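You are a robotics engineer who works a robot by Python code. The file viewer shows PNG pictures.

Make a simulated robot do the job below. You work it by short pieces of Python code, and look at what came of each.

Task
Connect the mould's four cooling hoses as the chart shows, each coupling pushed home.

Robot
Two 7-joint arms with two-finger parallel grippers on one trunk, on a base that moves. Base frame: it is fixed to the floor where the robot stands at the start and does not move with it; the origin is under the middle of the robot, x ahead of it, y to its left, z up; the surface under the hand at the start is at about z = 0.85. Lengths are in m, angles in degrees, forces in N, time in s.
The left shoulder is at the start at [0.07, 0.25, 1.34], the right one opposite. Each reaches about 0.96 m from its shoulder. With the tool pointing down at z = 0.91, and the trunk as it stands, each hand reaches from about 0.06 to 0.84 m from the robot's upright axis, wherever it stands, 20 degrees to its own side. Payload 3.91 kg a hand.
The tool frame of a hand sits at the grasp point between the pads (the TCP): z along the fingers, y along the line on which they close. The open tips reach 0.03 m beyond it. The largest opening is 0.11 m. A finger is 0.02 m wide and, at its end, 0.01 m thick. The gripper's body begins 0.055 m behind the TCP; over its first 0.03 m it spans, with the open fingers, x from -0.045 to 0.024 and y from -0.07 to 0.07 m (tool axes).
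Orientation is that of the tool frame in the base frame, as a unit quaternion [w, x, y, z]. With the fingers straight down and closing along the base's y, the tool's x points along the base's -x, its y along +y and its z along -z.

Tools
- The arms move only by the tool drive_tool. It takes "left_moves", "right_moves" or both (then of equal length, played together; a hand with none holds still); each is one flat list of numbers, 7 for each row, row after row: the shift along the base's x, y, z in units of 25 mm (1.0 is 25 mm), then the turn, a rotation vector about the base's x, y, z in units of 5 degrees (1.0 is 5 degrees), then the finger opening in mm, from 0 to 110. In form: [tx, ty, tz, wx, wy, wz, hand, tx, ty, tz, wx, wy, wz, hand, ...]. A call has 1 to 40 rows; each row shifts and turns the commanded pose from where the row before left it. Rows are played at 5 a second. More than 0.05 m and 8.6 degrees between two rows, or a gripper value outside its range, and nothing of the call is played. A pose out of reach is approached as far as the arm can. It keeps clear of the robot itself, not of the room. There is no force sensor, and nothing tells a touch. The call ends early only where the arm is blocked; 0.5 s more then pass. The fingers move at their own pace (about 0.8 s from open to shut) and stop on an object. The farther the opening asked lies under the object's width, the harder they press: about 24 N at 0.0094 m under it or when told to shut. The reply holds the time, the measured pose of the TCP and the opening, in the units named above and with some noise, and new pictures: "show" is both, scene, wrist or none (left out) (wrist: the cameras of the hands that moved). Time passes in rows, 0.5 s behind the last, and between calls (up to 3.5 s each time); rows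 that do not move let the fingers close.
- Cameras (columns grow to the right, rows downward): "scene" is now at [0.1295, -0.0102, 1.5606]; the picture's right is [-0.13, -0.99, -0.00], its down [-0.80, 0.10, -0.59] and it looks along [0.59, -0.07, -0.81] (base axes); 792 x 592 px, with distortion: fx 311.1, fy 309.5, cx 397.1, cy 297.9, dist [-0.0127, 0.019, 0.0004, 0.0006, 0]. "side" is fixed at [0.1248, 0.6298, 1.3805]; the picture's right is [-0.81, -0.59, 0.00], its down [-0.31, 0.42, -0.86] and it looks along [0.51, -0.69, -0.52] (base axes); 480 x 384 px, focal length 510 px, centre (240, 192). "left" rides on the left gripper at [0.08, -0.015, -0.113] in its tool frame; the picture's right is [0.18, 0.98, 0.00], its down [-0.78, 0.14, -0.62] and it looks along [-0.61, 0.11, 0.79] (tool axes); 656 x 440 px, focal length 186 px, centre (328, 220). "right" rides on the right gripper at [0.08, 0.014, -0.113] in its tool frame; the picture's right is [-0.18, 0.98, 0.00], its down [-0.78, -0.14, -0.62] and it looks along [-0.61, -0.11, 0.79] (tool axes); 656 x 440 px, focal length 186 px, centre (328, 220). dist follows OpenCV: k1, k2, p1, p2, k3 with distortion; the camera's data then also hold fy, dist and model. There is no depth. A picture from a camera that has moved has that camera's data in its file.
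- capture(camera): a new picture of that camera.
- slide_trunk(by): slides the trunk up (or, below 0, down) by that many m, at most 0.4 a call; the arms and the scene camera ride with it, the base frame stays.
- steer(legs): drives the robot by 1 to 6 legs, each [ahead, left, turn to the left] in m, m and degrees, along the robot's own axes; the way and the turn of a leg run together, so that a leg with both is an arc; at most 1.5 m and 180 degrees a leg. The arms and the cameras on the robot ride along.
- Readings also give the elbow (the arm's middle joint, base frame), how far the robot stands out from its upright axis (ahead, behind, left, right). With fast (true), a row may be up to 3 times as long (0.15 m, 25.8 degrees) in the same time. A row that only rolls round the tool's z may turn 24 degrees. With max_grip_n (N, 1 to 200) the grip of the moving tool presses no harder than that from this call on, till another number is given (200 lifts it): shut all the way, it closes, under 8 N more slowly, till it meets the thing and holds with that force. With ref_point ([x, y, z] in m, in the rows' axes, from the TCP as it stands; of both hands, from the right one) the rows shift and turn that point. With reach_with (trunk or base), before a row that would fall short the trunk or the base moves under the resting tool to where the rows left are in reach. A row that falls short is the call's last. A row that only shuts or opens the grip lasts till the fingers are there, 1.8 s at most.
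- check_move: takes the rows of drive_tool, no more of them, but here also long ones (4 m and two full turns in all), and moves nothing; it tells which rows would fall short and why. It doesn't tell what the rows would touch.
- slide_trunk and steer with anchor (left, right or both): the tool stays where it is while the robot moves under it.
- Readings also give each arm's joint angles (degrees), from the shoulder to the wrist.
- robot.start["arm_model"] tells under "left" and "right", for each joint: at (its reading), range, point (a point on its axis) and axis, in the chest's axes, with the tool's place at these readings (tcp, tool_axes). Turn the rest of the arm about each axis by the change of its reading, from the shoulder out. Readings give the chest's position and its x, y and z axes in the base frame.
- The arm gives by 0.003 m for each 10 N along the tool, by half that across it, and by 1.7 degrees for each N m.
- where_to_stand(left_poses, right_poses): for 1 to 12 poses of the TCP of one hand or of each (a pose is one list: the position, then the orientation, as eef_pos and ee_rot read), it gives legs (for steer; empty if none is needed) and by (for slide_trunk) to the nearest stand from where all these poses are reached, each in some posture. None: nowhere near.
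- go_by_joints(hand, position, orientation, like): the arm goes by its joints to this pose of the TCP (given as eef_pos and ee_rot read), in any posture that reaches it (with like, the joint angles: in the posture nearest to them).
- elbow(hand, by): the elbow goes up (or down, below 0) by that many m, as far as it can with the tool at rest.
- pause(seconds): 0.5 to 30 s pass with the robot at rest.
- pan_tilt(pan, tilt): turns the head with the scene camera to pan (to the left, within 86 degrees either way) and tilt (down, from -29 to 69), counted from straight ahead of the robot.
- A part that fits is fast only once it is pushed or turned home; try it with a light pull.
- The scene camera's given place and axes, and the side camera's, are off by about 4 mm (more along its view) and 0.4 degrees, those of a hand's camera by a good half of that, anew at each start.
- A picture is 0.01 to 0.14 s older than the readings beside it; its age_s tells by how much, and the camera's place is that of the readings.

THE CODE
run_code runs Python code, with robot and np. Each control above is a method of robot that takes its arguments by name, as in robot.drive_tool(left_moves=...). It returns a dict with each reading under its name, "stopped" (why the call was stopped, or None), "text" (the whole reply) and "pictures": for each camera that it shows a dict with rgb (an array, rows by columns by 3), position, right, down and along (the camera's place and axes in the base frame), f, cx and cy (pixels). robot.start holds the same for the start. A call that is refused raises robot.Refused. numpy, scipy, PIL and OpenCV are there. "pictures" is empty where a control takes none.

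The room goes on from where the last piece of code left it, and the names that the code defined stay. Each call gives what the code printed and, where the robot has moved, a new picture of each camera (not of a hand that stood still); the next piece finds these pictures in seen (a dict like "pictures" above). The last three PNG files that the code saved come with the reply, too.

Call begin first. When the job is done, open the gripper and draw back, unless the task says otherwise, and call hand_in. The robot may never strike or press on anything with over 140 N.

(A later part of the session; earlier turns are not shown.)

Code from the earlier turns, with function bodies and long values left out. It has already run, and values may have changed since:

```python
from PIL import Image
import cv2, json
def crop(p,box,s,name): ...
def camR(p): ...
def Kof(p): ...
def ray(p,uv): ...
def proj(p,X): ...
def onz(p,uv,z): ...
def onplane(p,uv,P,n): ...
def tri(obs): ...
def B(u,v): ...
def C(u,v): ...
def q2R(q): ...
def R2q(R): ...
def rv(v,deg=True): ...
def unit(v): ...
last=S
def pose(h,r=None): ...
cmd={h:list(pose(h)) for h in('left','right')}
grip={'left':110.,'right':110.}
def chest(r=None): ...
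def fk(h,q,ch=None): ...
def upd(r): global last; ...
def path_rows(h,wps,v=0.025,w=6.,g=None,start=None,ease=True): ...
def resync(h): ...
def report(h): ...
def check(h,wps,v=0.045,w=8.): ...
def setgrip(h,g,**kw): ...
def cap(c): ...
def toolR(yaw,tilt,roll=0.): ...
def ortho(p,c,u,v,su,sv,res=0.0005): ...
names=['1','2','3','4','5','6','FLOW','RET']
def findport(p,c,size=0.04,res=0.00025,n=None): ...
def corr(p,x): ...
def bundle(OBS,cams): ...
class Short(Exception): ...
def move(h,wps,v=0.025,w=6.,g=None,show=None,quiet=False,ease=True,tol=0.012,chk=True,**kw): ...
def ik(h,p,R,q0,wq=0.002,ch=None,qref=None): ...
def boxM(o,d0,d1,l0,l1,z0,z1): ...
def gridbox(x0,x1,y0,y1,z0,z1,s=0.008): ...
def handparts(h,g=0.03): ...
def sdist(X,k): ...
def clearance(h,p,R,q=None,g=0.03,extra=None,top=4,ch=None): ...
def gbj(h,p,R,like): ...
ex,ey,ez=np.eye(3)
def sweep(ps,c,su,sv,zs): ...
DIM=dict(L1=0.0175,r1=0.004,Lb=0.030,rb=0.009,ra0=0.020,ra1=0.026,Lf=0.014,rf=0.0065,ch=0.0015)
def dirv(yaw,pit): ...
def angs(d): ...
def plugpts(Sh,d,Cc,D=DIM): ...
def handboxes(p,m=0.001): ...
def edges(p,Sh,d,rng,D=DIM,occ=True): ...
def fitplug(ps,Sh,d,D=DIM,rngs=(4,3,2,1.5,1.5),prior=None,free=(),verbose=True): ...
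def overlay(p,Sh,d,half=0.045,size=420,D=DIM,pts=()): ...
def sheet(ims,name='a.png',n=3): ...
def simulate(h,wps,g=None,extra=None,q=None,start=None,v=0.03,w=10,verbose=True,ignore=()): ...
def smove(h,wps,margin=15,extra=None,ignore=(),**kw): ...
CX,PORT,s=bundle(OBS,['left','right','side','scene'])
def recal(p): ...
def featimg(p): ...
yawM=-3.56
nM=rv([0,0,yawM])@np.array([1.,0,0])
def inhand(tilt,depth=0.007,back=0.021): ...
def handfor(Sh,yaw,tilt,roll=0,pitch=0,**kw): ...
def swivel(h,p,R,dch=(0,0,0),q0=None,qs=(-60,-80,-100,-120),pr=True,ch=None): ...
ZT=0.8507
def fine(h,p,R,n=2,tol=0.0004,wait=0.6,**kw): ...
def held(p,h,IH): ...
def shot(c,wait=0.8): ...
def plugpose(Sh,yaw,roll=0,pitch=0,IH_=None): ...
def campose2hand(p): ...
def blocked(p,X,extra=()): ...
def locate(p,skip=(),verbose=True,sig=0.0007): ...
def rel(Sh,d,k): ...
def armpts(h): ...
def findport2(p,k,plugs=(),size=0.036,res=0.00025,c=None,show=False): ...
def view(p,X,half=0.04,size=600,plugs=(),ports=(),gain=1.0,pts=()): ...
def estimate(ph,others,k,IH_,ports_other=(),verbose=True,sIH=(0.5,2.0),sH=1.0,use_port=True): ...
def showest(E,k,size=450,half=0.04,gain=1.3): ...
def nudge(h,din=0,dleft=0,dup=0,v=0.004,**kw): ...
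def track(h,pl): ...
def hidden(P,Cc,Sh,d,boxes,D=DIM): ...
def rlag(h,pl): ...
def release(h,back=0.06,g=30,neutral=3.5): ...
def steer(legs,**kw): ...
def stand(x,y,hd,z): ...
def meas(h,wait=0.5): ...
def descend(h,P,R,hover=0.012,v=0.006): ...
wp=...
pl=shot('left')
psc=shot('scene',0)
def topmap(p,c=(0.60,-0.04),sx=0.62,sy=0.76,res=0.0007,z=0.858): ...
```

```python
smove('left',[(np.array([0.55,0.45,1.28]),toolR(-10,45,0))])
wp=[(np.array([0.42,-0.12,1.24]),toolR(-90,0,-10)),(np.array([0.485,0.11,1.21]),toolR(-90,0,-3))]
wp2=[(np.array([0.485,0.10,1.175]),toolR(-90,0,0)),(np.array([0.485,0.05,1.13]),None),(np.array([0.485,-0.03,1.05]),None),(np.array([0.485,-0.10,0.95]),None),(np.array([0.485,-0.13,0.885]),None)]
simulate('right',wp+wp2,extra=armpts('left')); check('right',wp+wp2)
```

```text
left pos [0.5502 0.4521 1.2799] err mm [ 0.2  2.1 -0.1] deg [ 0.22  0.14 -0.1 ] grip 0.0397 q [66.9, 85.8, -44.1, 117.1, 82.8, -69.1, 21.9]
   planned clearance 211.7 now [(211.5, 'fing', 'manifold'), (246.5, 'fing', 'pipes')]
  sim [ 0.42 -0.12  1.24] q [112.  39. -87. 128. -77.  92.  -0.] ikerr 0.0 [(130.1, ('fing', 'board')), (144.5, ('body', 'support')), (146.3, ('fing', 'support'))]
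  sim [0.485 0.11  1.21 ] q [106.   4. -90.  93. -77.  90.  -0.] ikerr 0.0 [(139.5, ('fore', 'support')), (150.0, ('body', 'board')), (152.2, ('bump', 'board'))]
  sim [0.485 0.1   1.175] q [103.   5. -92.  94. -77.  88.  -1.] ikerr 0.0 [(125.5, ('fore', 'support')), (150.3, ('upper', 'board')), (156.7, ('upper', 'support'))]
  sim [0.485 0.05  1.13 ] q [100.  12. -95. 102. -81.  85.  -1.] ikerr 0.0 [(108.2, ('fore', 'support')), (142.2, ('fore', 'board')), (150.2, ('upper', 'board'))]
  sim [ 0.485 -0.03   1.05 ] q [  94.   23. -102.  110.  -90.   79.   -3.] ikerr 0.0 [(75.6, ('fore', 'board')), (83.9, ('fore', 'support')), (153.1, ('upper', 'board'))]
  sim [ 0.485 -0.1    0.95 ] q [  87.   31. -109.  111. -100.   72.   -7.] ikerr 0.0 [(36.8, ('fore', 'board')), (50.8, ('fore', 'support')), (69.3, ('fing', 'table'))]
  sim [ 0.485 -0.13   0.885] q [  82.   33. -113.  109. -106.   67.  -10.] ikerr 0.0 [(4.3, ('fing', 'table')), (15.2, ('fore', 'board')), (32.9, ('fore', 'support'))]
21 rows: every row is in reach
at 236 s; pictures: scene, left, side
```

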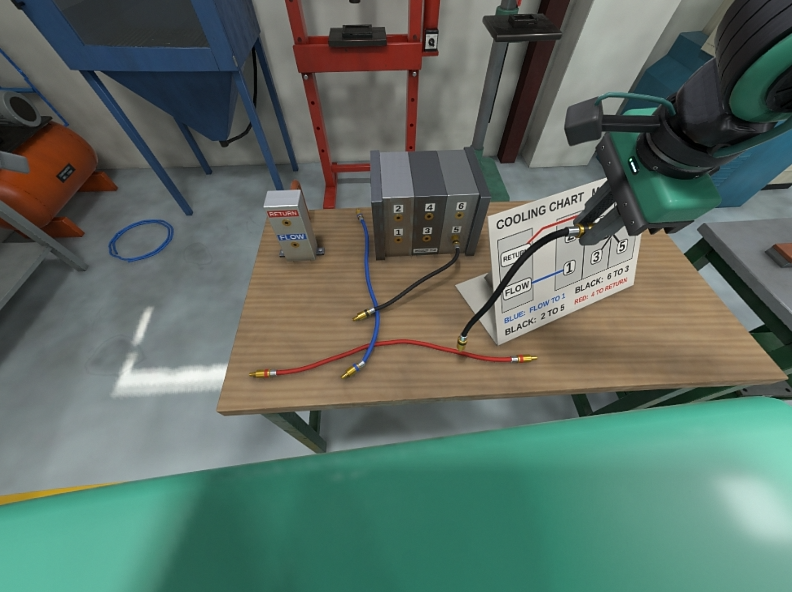

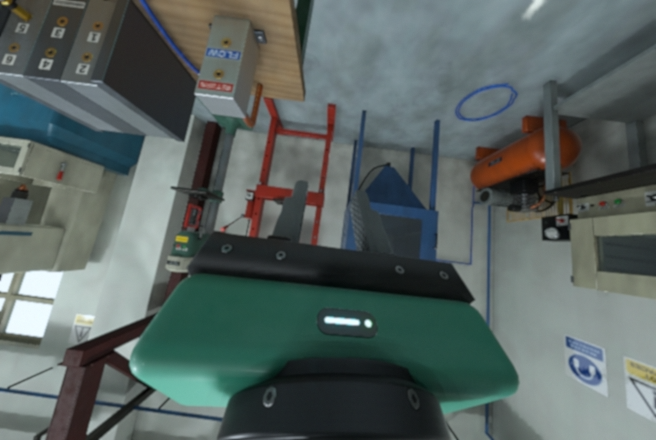

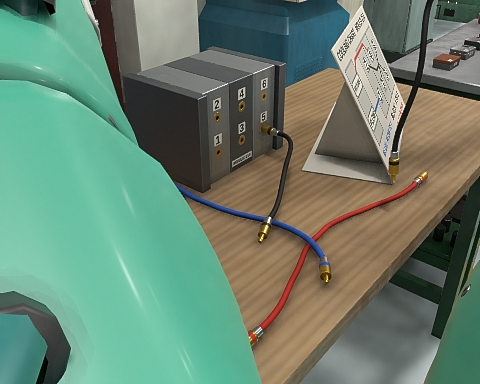

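```python
wp=[(np.array([0.42,-0.12,1.24]),toolR(-90,0,-10)),(np.array([0.482,0.135,1.21]),toolR(-90,0,-3))]
smove('right',wp,extra=armpts('left'),v=0.015); upd(robot.pause(seconds=1.5))
smove('right',[(np.array([0.482,0.125,1.172]),toolR(-90,0,-3)),(np.array([0.482,0.08,1.13]),None),(np.array([0.482,0.0,1.05]),None)],v=0.01)
```

```text
right pos [0.4817 0.1364 1.2088] err mm [-0.3  1.4 -1.2] deg [-0.08 -0.16 -0.08] grip 0.0168 q [107.1, 0.2, -90.2, 91.0, -76.4, 89.6, 1.1]
   planned clearance 130.1 now [(146.7, 'cam', 'lefthand'), (147.0, 'fore', 'support')]
right pos [0.4798 0.001  1.0492] err mm [-2.2  1.  -0.8] deg [-0.16  0.25 -0.17] grip 0.0168 q [96.4, 18.3, -103.2, 110.2, -91.1, 77.6, 2.0]
   planned clearance 80.6 now [(82.7, 'fore', 'board'), (95.6, 'fore', 'support')]
at 251 s; pictures: scene, right, side
```

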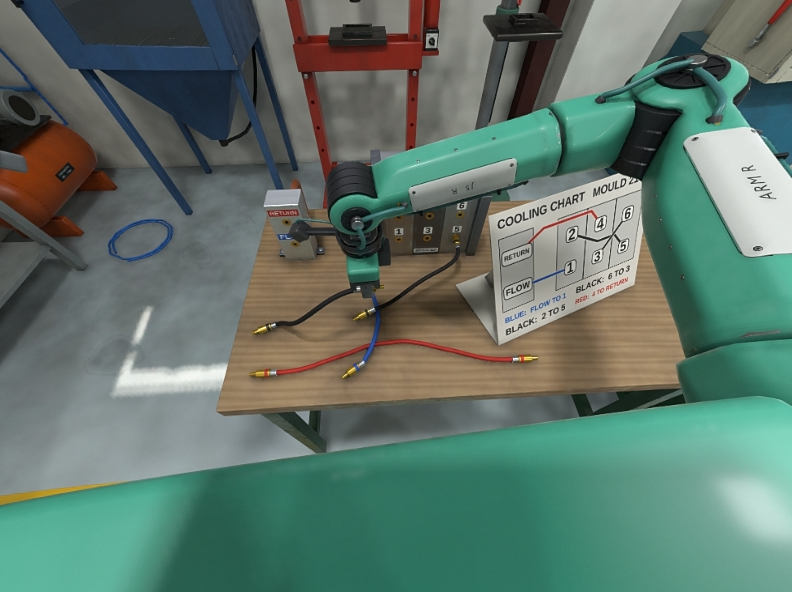

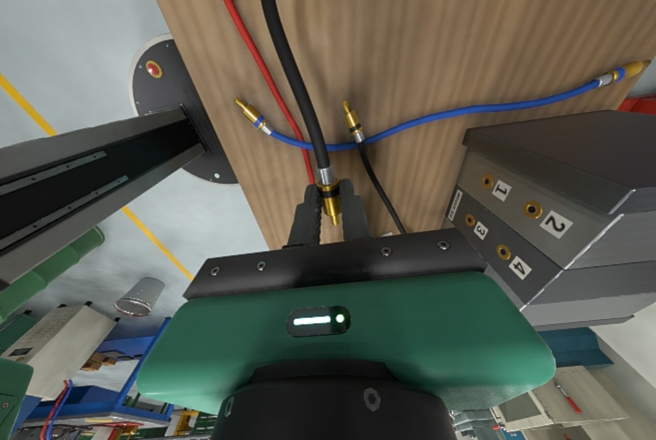

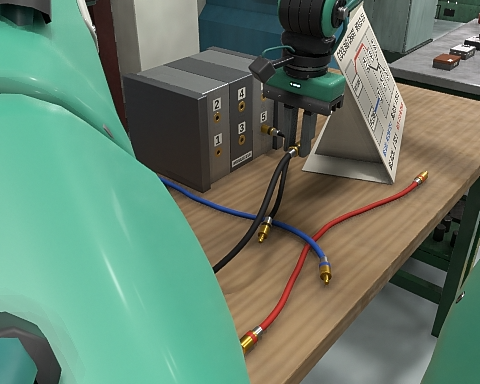

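```python
smove('right',[(np.array([0.485,-0.07,0.96]),None),(np.array([0.485,-0.105,0.90]),None)],v=0.012,margin=12)
smove('right',[(np.array([0.485,-0.107,0.8855]),None)],v=0.005,margin=1)
setgrip('right',20,); setgrip('right',36)
smove('right',[(np.array([0.485,-0.10,0.95]),None)],v=0.012,margin=1); q1=shot('right')
smove('right',[(np.array([0.53,-0.08,1.0]),toolR(-60,0,-3))]); q2=shot('right'); psd=shot('side',0)
ShB,dB=fitplug([q1,q2],np.array([0.485,-0.122,0.859]),dirv(-90,0),rngs=(8,6,4,3,2,1.5))
sheet([view(q,ShB,0.06,450,[(ShB,dB)]) for q in(q1,q2,psd)])
```

```text
right pos [ 0.4831 -0.1042  0.8991] err mm [-1.9  0.8 -0.9] deg [-0.08  0.33 -0.16] grip 0.0168 q [84.6, 30.2, -114.3, 111.3, -108.4, 66.7, -3.2]
   planned clearance 18.9 now [(17.7, 'fing', 'table'), (29.3, 'fore', 'board')]
right pos [ 0.4822 -0.1069  0.8838] err mm [-2.8  0.1 -1.7] deg [-0.16 -0.24  0.08] grip 0.0168 q [84.0, 29.8, -115.7, 110.5, -109.8, 65.3, -2.8]
   planned clearance 4.4 now [(2.2, 'fing', 'table'), (29.1, 'fore', 'board')]
right grip 0.0198
right grip 0.0355
right pos [ 0.4816 -0.0997  0.9495] err mm [-3.4  0.3 -0.5] deg [-0.24  0.   -0.01] grip 0.0355 q [89.3, 30.6, -112.4, 114.2, -103.8, 69.6, -2.9]
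   planned clearance 25.0 now [(46.1, 'fore', 'board'), (61.9, 'fore', 'support')]
right pos [ 0.5291 -0.0788  0.9997] err mm [-0.9  1.2 -0.3] deg [-0.22  0.    0.09] grip 0.0355 q [93.7, 28.2, -108.8, 107.7, -94.8, 71.0, -39.7]
   planned clearance 36.2 now [(39.6, 'fore', 'board'), (54.4, 'fore', 'support')]
Sh [ 0.484  -0.127   0.8478] yaw,pitch [-87.9   2.1] n [47, 49] rms 0.4 sd [0.16 1.6  3.02 0.59 1.88] {}
at 264 s; pictures: scene, right, side, a.png
```

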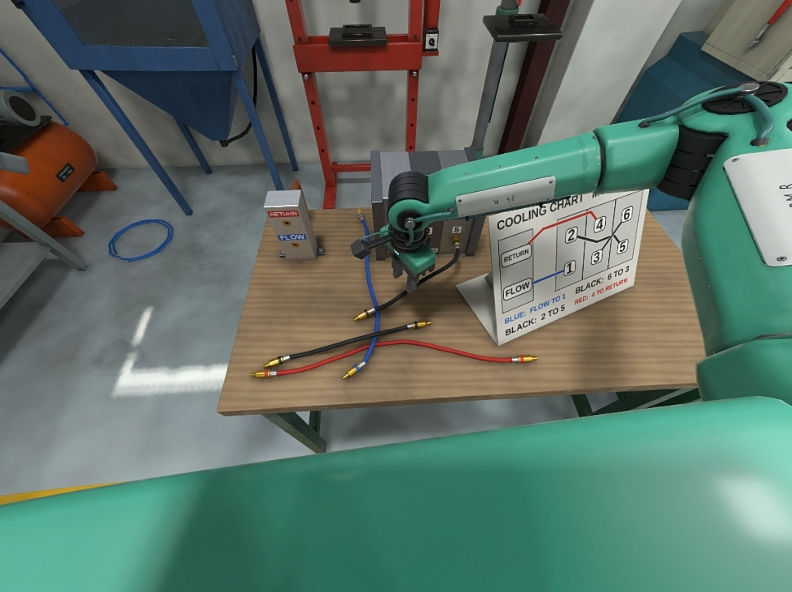

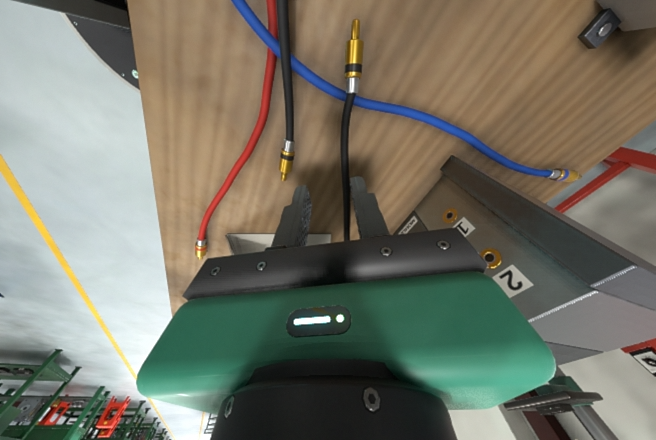

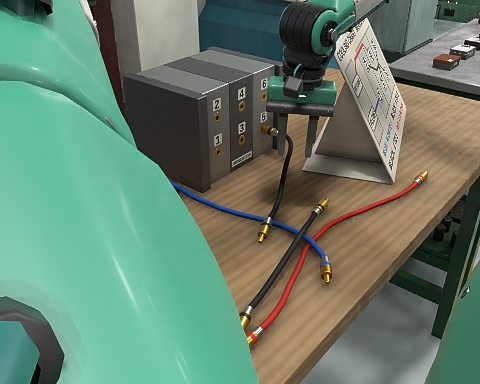

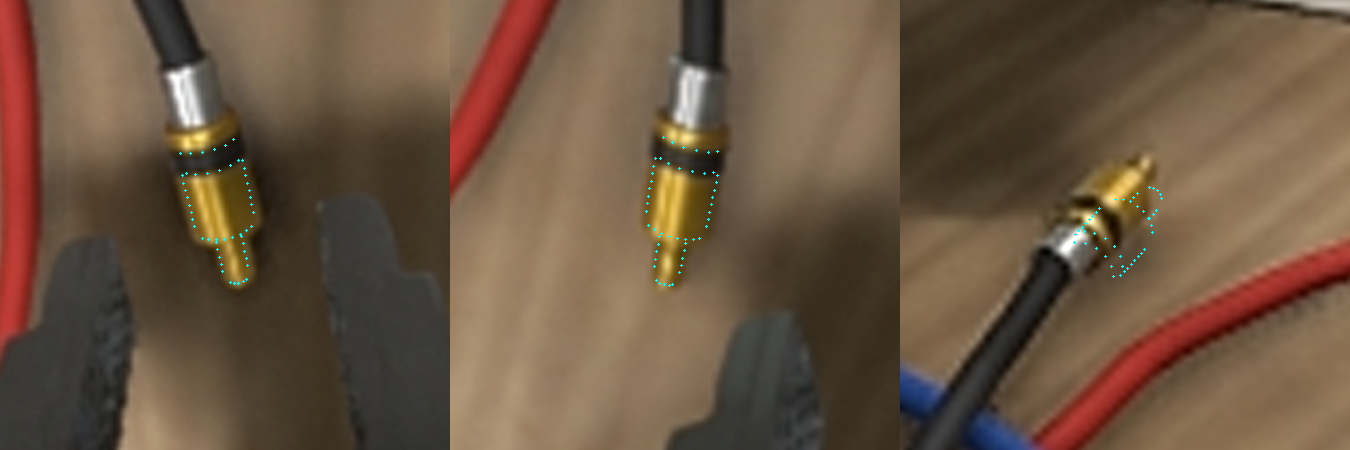

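```python
DIM.update(L1=0.0175,r1=0.0037,rb=0.0084,ra0=0.0186,ra1=0.0240)
ShB,dB=fitplug([q1,q2,psd],np.array([0.484,-0.122,0.859]),dirv(-88,0),rngs=(5,4,3,2,1.5))
VIEW6=(np.array([0.735,-0.335,1.115]),toolR(-10,0))
smove('right',[(np.array([0.53,-0.08,1.19]),toolR(-30,10)),(np.array([0.66,-0.30,1.23]),toolR(-10,5)),(np.array([0.735,-0.34,1.20]),toolR(-10,0)),VIEW6],g=110,margin=20)
pk=handfor(ShB,angs(dB)[0],33,pitch=0,depth=0.007)
wp=[(np.array([0.52,0.2,1.15]),toolR(-50,35)),(pk[0]+[0,0.03,0.10],pk[1]),(pk[0]+[0,0,0.035],pk[1])]
smove('left',wp[:2],extra=armpts('right')); p1=shot('left')
smove('left',wp[2:],v=0.015); p2=shot('left')
ShB,dB=fitplug([q1,q2,p1,p2],ShB,dB,rngs=(3,2,1.5,1.5))
sheet([view(q,ShB,0.05,400,[(ShB,dB)]) for q in(q1,q2,psd,p1,p2)])
```

```text
Sh [ 0.4844 -0.1231  0.8563] yaw,pitch [-88.5   0.8] n [47, 48, 39] rms 0.47 sd [0.11 0.33 0.51 0.54 0.99] {}
right pos [ 0.7326 -0.3357  1.1131] err mm [-2.4 -0.7 -1.9] deg [ 0.1  -0.12  0.13] grip 0.1099 q [98.8, 38.8, -102.1, 67.5, -81.2, 86.2, -142.2]
   planned clearance 32.0 now [(30.2, 'fing', 'plateR'), (35.2, 'fing', 'mould')]
left pos [ 0.4828 -0.0625  0.9803] err mm [-0.9  1.6  0.4] deg [-0.02 -0.21  0.1 ] grip 0.0397 q [58.0, 25.2, -75.2, 110.1, 68.2, -66.8, -10.7]
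   planned clearance 98.6 now [(98.9, 'fing', 'table'), (156.9, 'body', 'plateL')]
left pos [ 0.4833 -0.0932  0.9159] err mm [-0.4  0.9  1. ] deg [ 0.05 -0.13  0.08] grip 0.0397 q [54.2, 21.0, -79.2, 103.1, 63.3, -61.8, -12.6]
   planned clearance 33.6 now [(34.5, 'fing', 'table'), (98.1, 'body', 'table')]
Sh [ 0.4843 -0.1213  0.8593] yaw,pitch [-87.7  -2.7] n [46, 50, 32, 33] rms 0.52 sd [0.11 0.28 0.34 0.48 0.64] {}
at 280 s; pictures: scene, right, left, side, a.png
```

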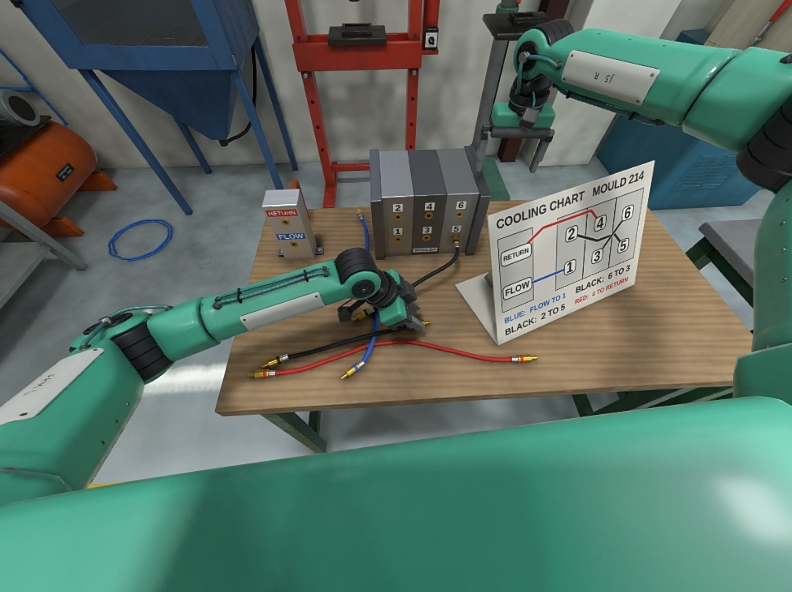

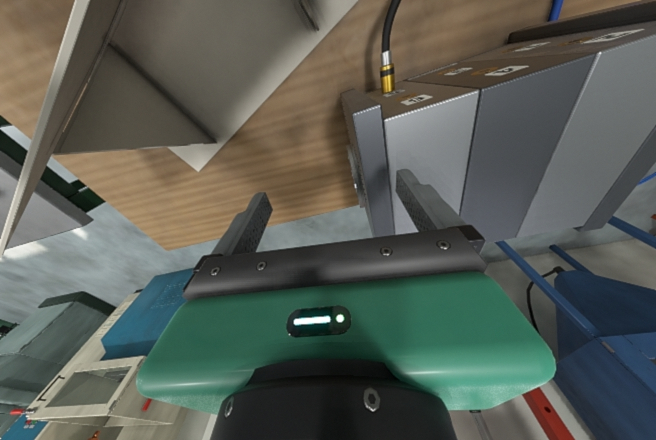

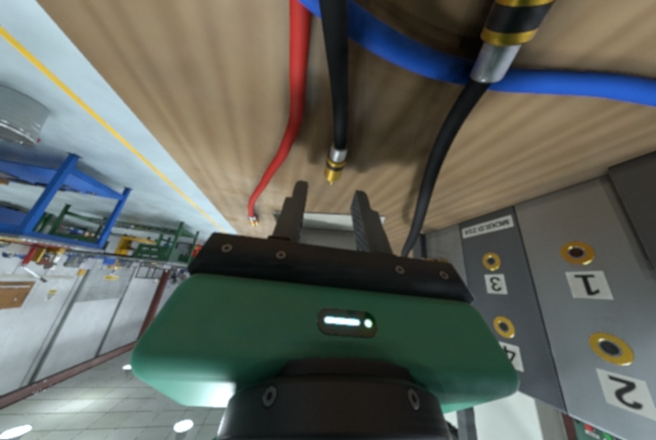

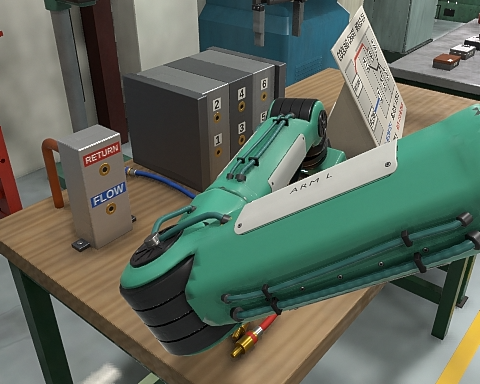

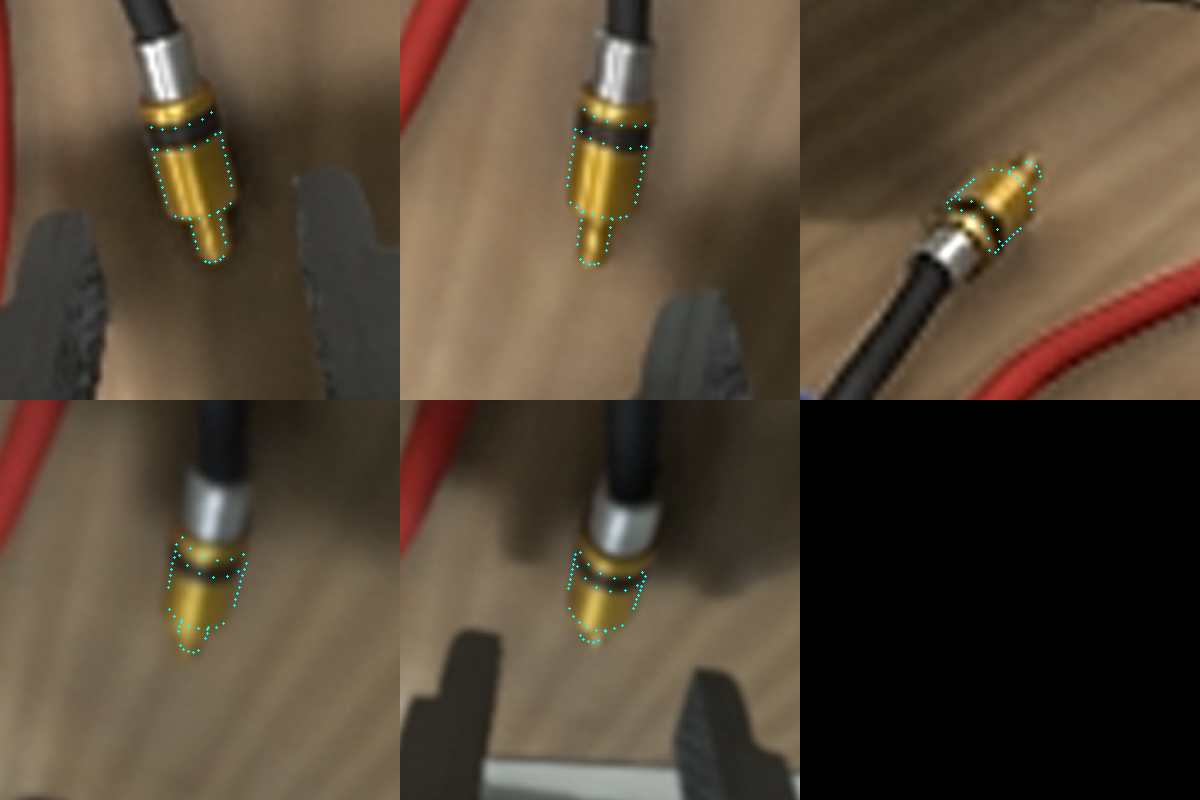

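```python
def grasppose(Sh,d,tilt=33,back=0.0215,maxdepth=0.009,clear=0.0015,roll=0):
    yaw,pit=angs(d); depth=min(maxdepth,((Sh-back*d)[2]-ZT-clear)/np.cos(np.radians(pit)))
    return handfor(Sh,yaw,tilt,roll,pitch=pit,depth=depth,back=back),depth
def grasp(h,Sh,d,**kw):
    (P,R),depth=grasppose(Sh,d,**kw); print('depth',round(depth*1000,1),clearance(h,P,R,g=grip[h]/1000,top=3))
    pa=descend(h,P,R); setgrip(h,0); pb=shot(h,0.5)
    Ph=(pa[h+'_pose'][0]+pb[h+'_pose'][0])/2; Rh=pb[h+'_pose'][1]
    s=Rh.T@(Sh-Ph); dd=Rh.T@d; print('in hand',s,dd); s[1]=0; dd[1]=0
    return (s,unit(dd)),pa,pb
dB=dirv(-87.8,-0.5); ShB=np.array([0.4843,-0.1215,0.8593])
IH,pa,pb=grasp('left',ShB,dB)
move('left',(cmd['left'][0]+[0,0,0.05],None),v=0.012); pc=shot('left')
sheet([view(q,held(q,'left',IH)[0]-0.012*held(q,'left',IH)[1],0.035,400,[held(q,'left',IH)]) for q in(pa,pb,pc)])
```

```text
depth 7.3 [(1.5, 'fing', 'table'), (65.7, 'body', 'table'), (69.3, 'cam', 'table')]
left at grasp, error mm [-0.3  0.6  1.6] bias [ 1.2 -0.9 -0.5]
left grip 0.0166
in hand [-0.0114  0.0002  0.0368] [-0.8409  0.0023  0.5412]
left pos [ 0.4833 -0.0907  0.9323] err mm [-0.9  2.3 -0.2] deg [ 0.22 -0.15 -0.13] grip 0.0166 q [55.2, 21.0, -78.2, 104.6, 63.7, -64.0, -10.8]
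at 287 s; pictures: scene, left, side, a.png
```

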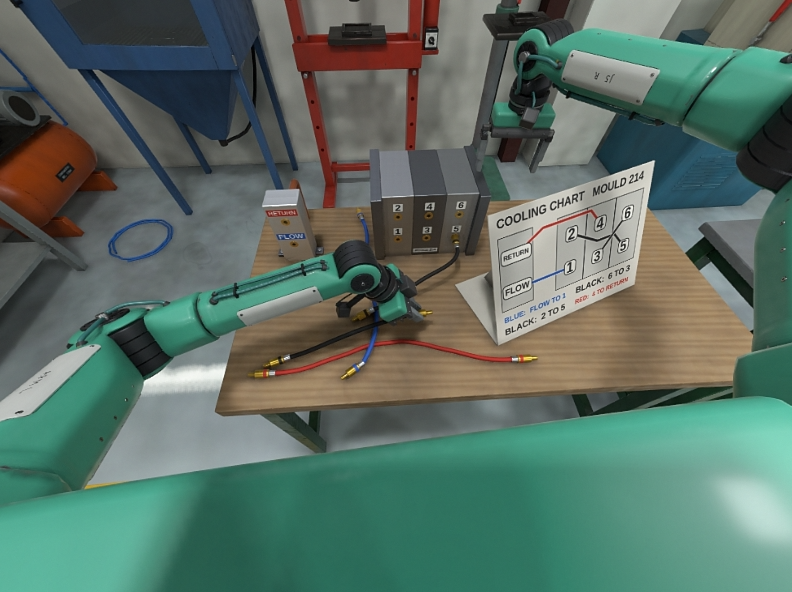

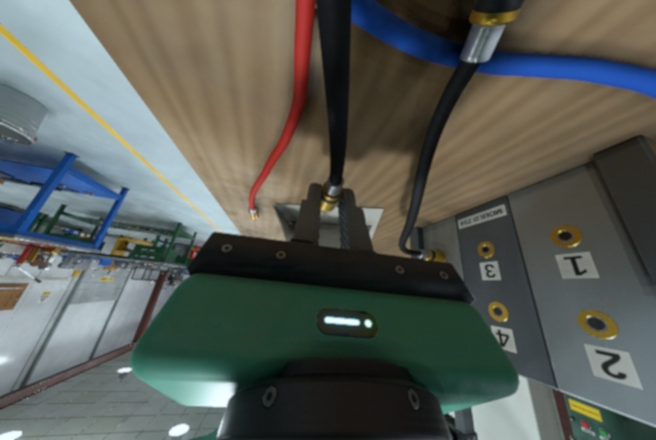

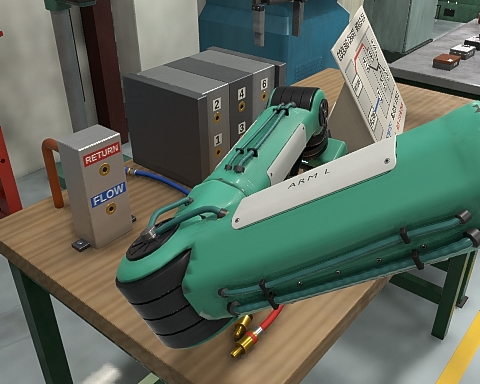

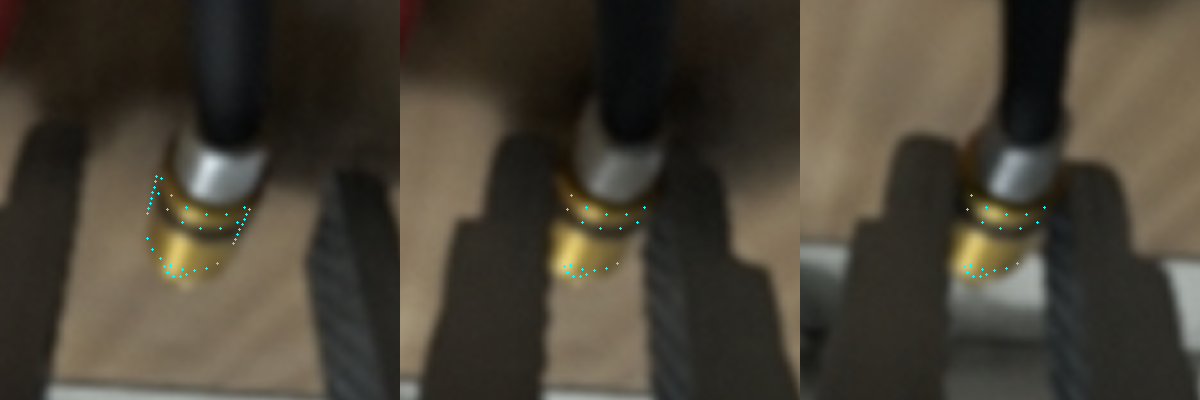

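```python
def refitIH(p,h,IH_,others=(),sp=1.0,sa=2.5):
    Sh0,d0=held(p,h,IH_); P,R=p[h+'_pose']
    for o in others: o[h+'_pose']=p[h+'_pose']
    Sh,d=fitplug([p]+list(others),Sh0,d0,rngs=(2.5,2,1.5,1.5),prior=lambda S_,d_:np.r_[((S_-0.018*d_)-(Sh0-0.018*d0))*1000/sp*0.5,(d_-d0)*57.3/sa*0.5,(d_@R[:,1])*57.3/0.7*0.5],verbose=False)
    n=(R.T@(Sh-P),R.T@d); print('IH',n[0],n[1],'tilt',round(np.degrees(np.arctan2(n[1][2],-n[1][0])),1)); return n
IH=refitIH(pc,'left',IH); refitIH(pb,'left',IH)
wp=[plugpose([0.49,-0.09,1.05],-85),plugpose([0.50,-0.06,1.19],-75),plugpose([0.585,-0.16,1.19],-42)]
smove('left',wp,extra=armpts('right'),v=0.015,w=5,margin=25); upd(robot.pause(seconds=1.0))
pd=shot('left'); refitIH(pd,'left',IH)
```

```text
IH [-0.0124 -0.0013  0.0359] [-0.8303 -0.0022  0.5573] tilt 33.9
IH [-0.0124 -0.0014  0.036 ] [-0.8272 -0.0016  0.5619] tilt 34.2
left pos [ 0.5628 -0.137   1.2129] err mm [-0.5  1.8 -0. ] deg [ 0.26  0.13 -0.23] grip 0.0166 q [83.1, 7.8, -68.7, 101.1, 61.8, -87.9, 44.7]
   planned clearance 77.1 now [(74.8, 'fing', 'board'), (99.6, 'fing', 'support')]
IH [-0.012  -0.001   0.0361] [-0.8286  0.0002  0.5599] tilt 34.0
at 297 s; pictures: scene, left, side
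```

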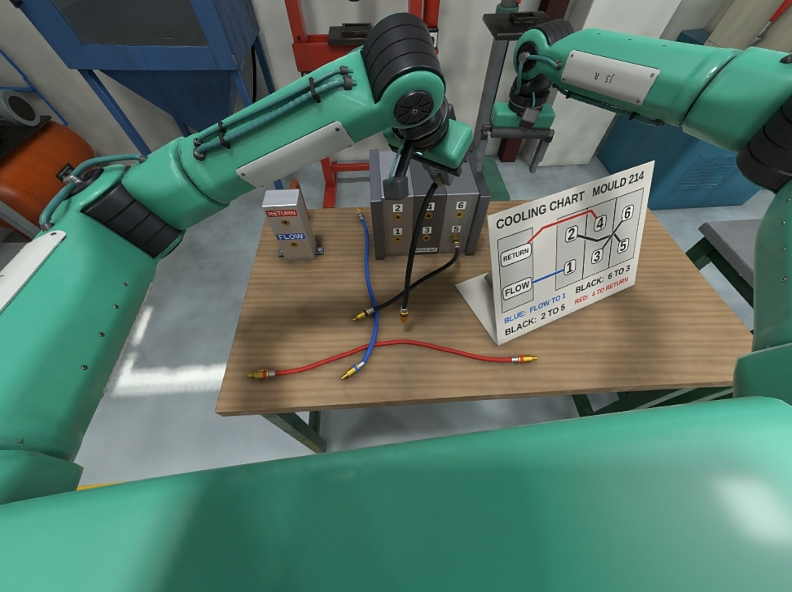

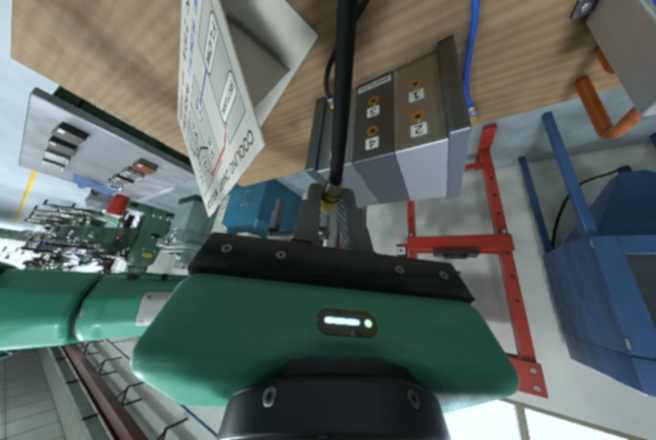

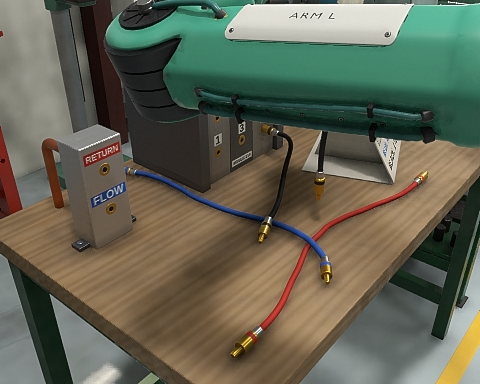

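```python
IH=refitIH(pd,'left',IH)
psc=shot('scene',0); psd=shot('side',0); print(tri([(psc,(404,321)),(psd,(319,199))]))
wp=[plugpose([0.60,-0.155,1.14],-38,5),plugpose([0.63,-0.17,1.07],-22,25),plugpose(PORT['6']-0.05*nM+[0,0.03,0.015],yawM,48),plugpose(PORT['6']-0.0305*nM,yawM,50)]
simulate('left',wp,extra=armpts('right'))
smove('left',wp,extra=armpts('right'),v=0.012,w=4,margin=18)
pl=shot('left',1.0); pr=shot('right',0); E=estimate(pl,[pr],'6',IH,['6','4'],sIH=(0.8,2)); sheet(showest(E,'6',600))
```

```text
IH [-0.012  -0.001   0.0361] [-0.8286  0.0002  0.5599] tilt 34.0
(array([ 0.4723, -0.0752,  0.8985]), [1.2, 1.2])
  sim [ 0.578 -0.134  1.163] q [ 77.   9. -70. 100.  58. -83.  47.] ikerr 0.0 [(66.0, ('fing', 'board')), (88.2, ('body', 'board')), (96.2, ('body', 'support'))]
  sim [ 0.606 -0.149  1.091] q [ 65.   9. -67.  95.  50. -71.  62.] ikerr 0.0 [(55.2, ('body', 'board')), (58.3, ('fing', 'board')), (71.6, ('bump', 'board'))]
  sim [ 0.624 -0.186  1.02 ] q [ 49.   5. -62.  91.  30. -54.  83.] ikerr 0.0 [(28.8, ('body', 'board')), (57.0, ('fing', 'mould')), (60.4, ('fing', 'plateR'))]
  sim [ 0.643 -0.217  1.005] q [ 49.   1. -62.  83.  30. -48.  81.] ikerr 0.0 [(26.1, ('body', 'board')), (33.7, ('fing', 'plateR')), (35.6, ('fing', 'mould'))]
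left pos [ 0.6424 -0.2152  1.0047] err mm [-1.   1.6 -0.1] deg [ 0.43  0.29 -0.22] grip 0.0166 q [49.9, 1.6, -63.5, 83.7, 30.2, -48.9, 82.5]
   planned clearance 26.1 now [(27.3, 'body', 'board'), (31.9, 'fing', 'plateR')]
  est tip in,left,up [-14.21   1.17  -1.52] yaw,pitch [ 0.2 -1.1] | plug shift [ 0.5 -0.5  0.  -0.3 -0.9] cam shifts [-0.4 -0.5 -0.9 -0.2  0.1  0.1] ports [(0, '3', (-0.5, -1.3)), (0, '6', (-0.6, -0.7))]
at 304 s; pictures: scene, left, side, a.png
```

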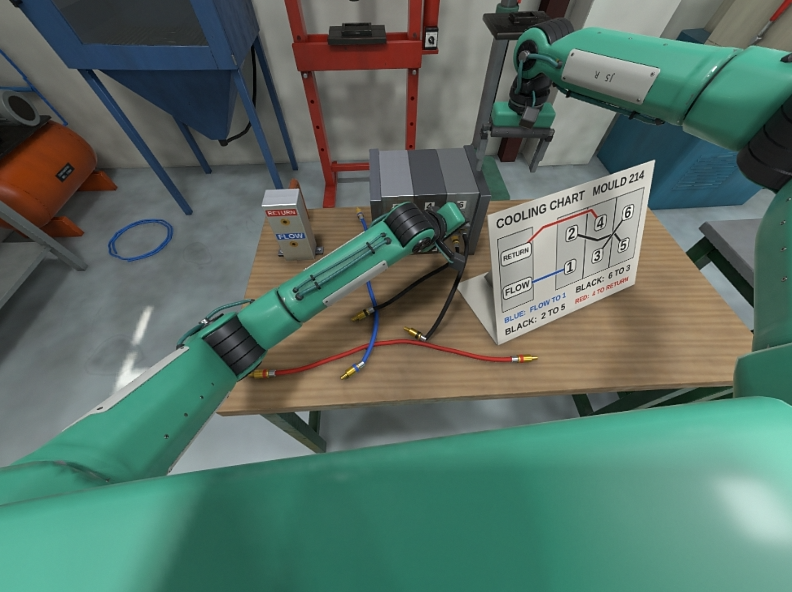

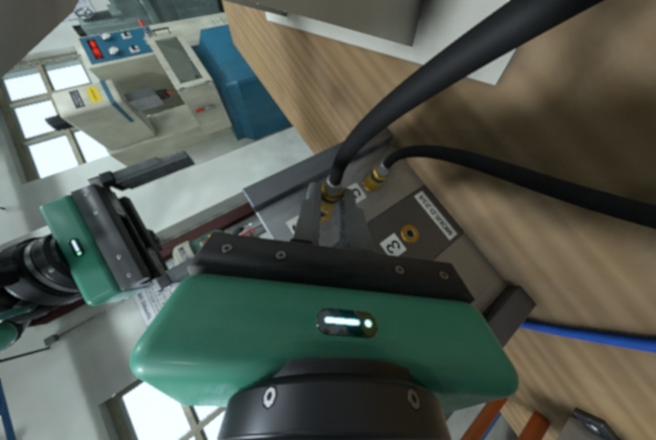

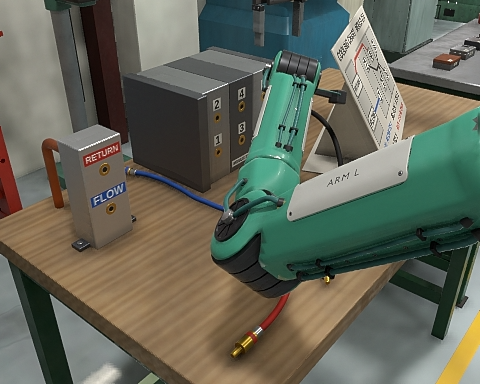

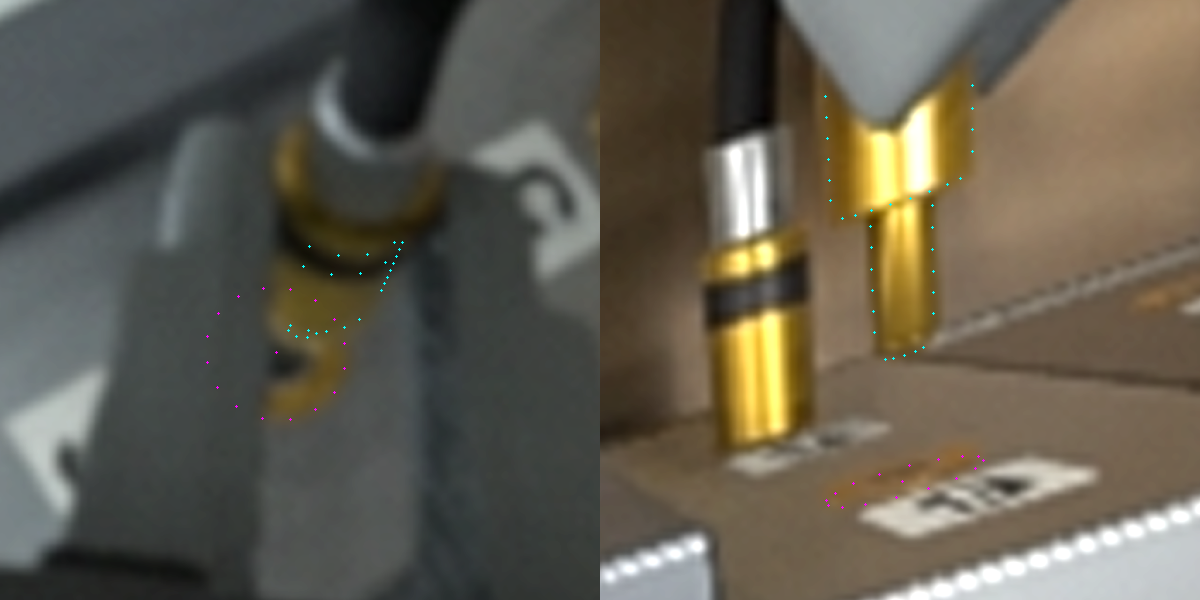

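```python
IH=E['IH']
nudge('left',10,-E['e'][1],-E['e'][2]-0.6)
pl=shot('left',0.8); pr=shot('right',0); E=estimate(pl,[pr],'6',IH,['6','4']); print(track('left',pl)); sheet(showest(E,'6',600))
```

```text
est tip in,left,up [-3.76  0.1  -0.81] yaw,pitch [ 0.6 -2.5] | plug shift [-0.  -0.   0.1 -0.4 -1.2] cam shifts [0.4 0.4 1.  0.1 0.  0.1] ports [(0, '3', (0.3, 1.3)), (0, '6', (0.6, 1.2))]
[-1.4867  0.9247 -1.0898]
at 306 s; pictures: scene, left, side, a.png
```

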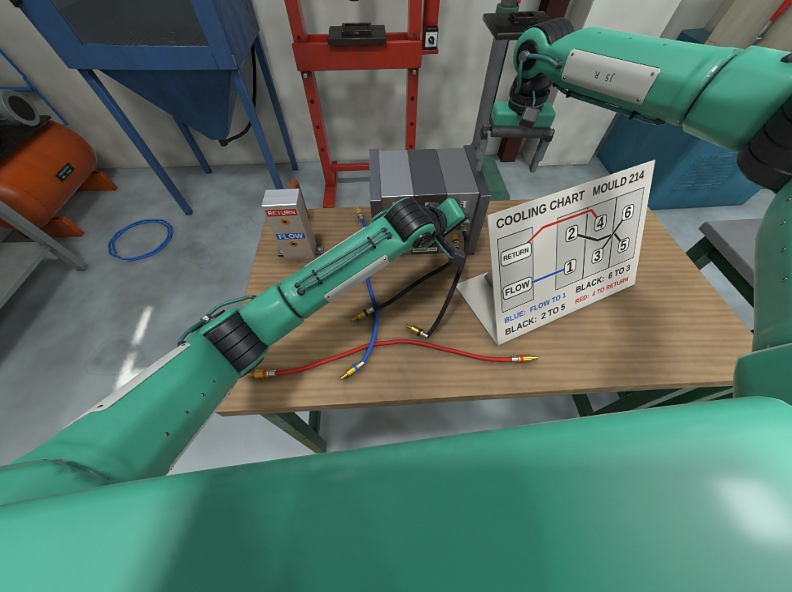

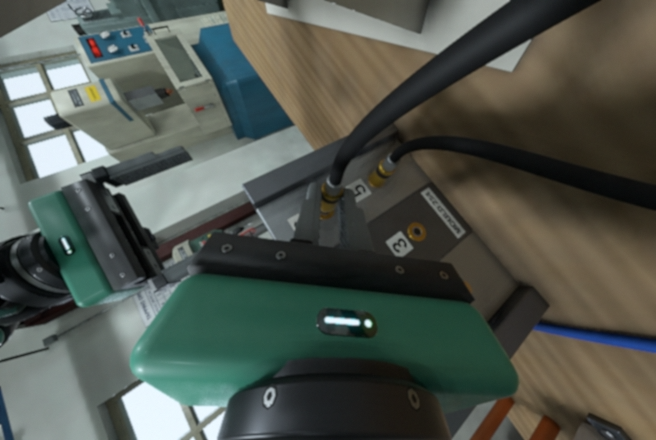

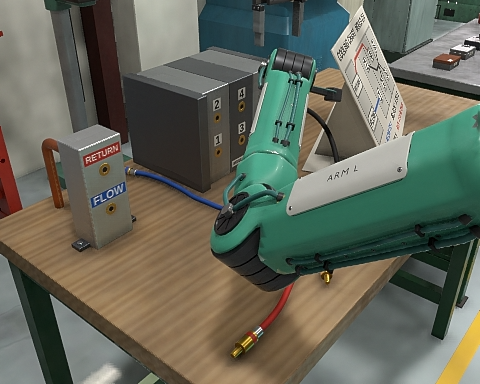

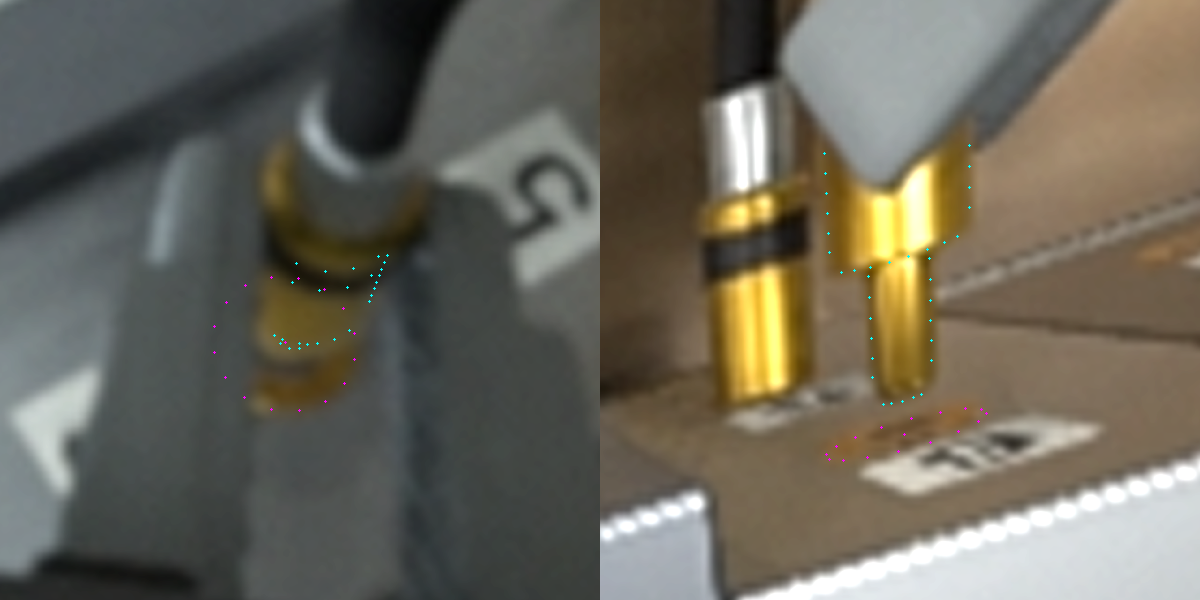

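```python
def push(h,k,IH_,e0,viewer,steps=(5,4,4,4,3,3,2,2,2,2,2),maxlag=11.,size=300):
    """e0: tip depth now (mm). Pushes along the port's axis, watching depth and lag."""
    ims=[]; c=e0; IHc=IH_
    for st in steps:
        nudge(h,st,v=0.002); c+=st; ph=shot(h,0.5); po=[shot(v_,0) for v_ in viewer]
        E=estimate(ph,po,k,IHc,[],use_port=False,sIH=(0.7,2),verbose=False)
        e=pose(h)[0]-cmd[h][0]
        print('cmd %.1f tip %s lag %.1f | raw lag %s %.1f rot %s grip %s'%(c,E['e'].round(1),c-E['e'][0],track(h,ph).round(1),e@nM*1000,rlag(h,ph),last[h+'_gripper_width']))
        ims.append(np.vstack(showest(E,k,size)))
        if E['e'][0]>15.8 and c>21: print('seated'); break
        if c-E['e'][0]>maxlag or (c<12 and c-E['e'][0]>4.5): print('resisted'); break
    sheet(ims[-4:],n=min(4,len(ims))); return E,c
E,c=push('left','6',IH,E['e'][0],['right'])
```

```text
cmd 1.2 tip [ 1.1 -0.3  0.1] lag 0.1 | raw lag [-2.   1.9 -0.3] -1.6 rot [ 0.36  0.3  -0.06] grip 0.0166
cmd 5.2 tip [ 4.7 -0.6 -1.9] lag 0.6 | raw lag [-3.2  2.1 -2.9] -3.1 rot [ 0.55  0.57 -0.28] grip 0.0166
cmd 9.2 tip [ 6.7 -0.4 -2. ] lag 2.5 | raw lag [-3.9  1.6 -1. ] -2.6 rot [ 0.55  0.9  -0.42] grip 0.0166
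cmd 13.2 tip [10.6 -0.8 -1.4] lag 2.7 | raw lag [-3.7  1.6 -1.1] -2.5 rot [ 0.42  0.75 -0.65] grip 0.0166
cmd 16.2 tip [12.3 -1.4 -2.1] lag 3.9 | raw lag [-6.3  1.6 -1.2] -5.2 rot [ 0.39  0.91 -0.67] grip 0.0166
cmd 19.2 tip [13.3 -1.1 -1.6] lag 5.9 | raw lag [-8.5  1.6 -0.8] -5.7 rot [ 0.41  0.97 -0.81] grip 0.0166
cmd 21.2 tip [16.  -1.3 -1.3] lag 5.2 | raw lag [-6.3  2.  -0.6] -6.3 rot [ 0.43  0.77 -0.74] grip 0.0166
seated
at 316 s; pictures: scene, left, side, a.png
```

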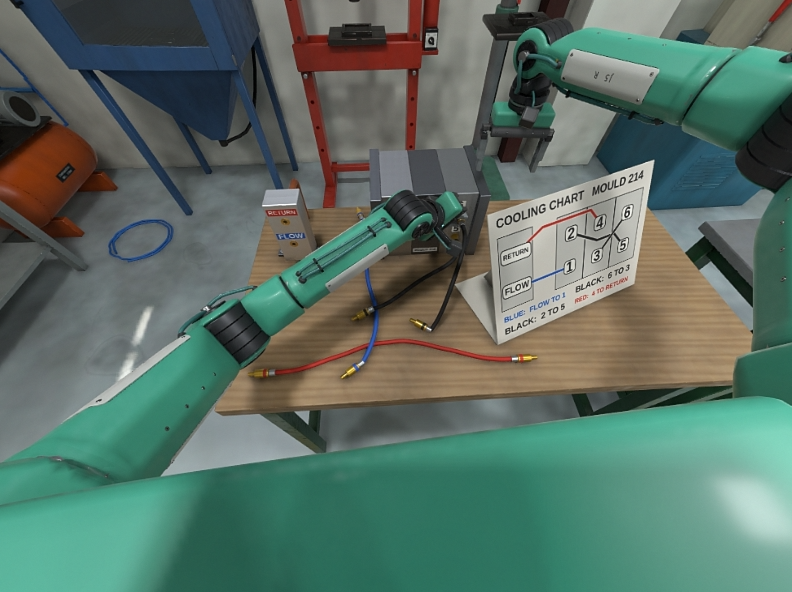

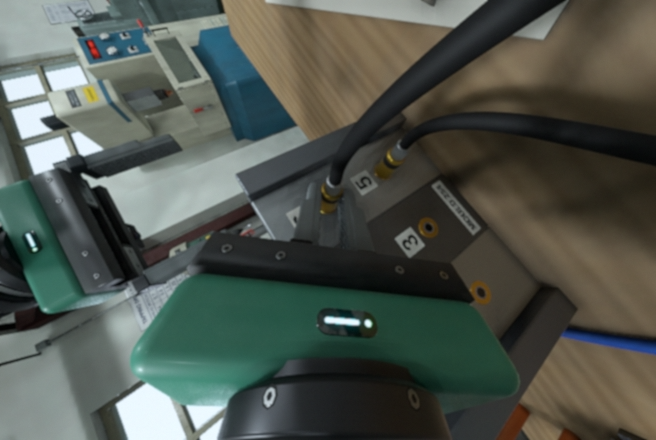

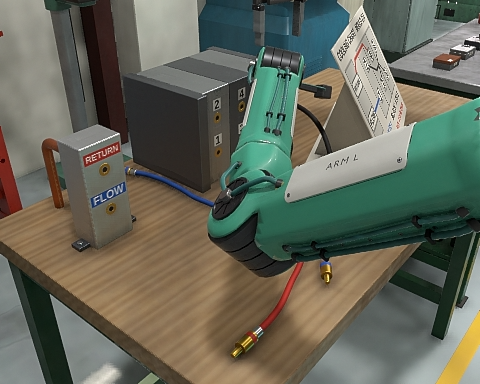

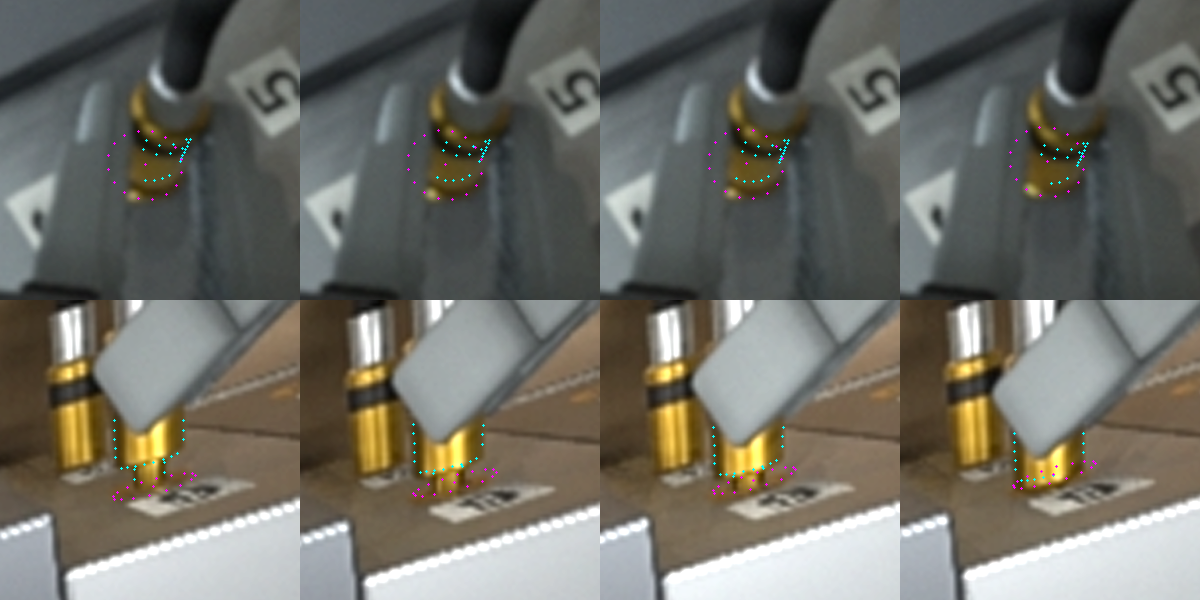

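```python
def pulltest(h,k,IH_,c,viewer,extra=1.5,to=13.0):
    ims=[]
    for st in (extra,to-c-extra):
        nudge(h,st,v=0.003); c+=st; ph=shot(h,0.5); po=[shot(v_,0) for v_ in viewer]
        E=estimate(ph,po,k,IH_,[],use_port=False,sIH=(0.7,2),verbose=False)
        print('cmd %.1f tip %s | raw lag %s rot %s grip %s'%(c,E['e'].round(1),track(h,ph).round(1),rlag(h,ph),last[h+'_gripper_width'])); ims+=showest(E,k,400)
    sheet(ims,n=len(ims)//2); return E,c
E,c=pulltest('left','6',IH,c,['right'])
```

```text
cmd 22.7 tip [17.1 -1.2 -1.4] | raw lag [-6.5  2.  -0.5] rot [ 0.37  1.07 -0.82] grip 0.0166
cmd 13.0 tip [16.4  0.  -0. ] | raw lag [ 1.9  1.8 -0.8] rot [ 0.09 -0.13 -0.13] grip 0.0167
at 319 s; pictures: scene, side, a.png
```

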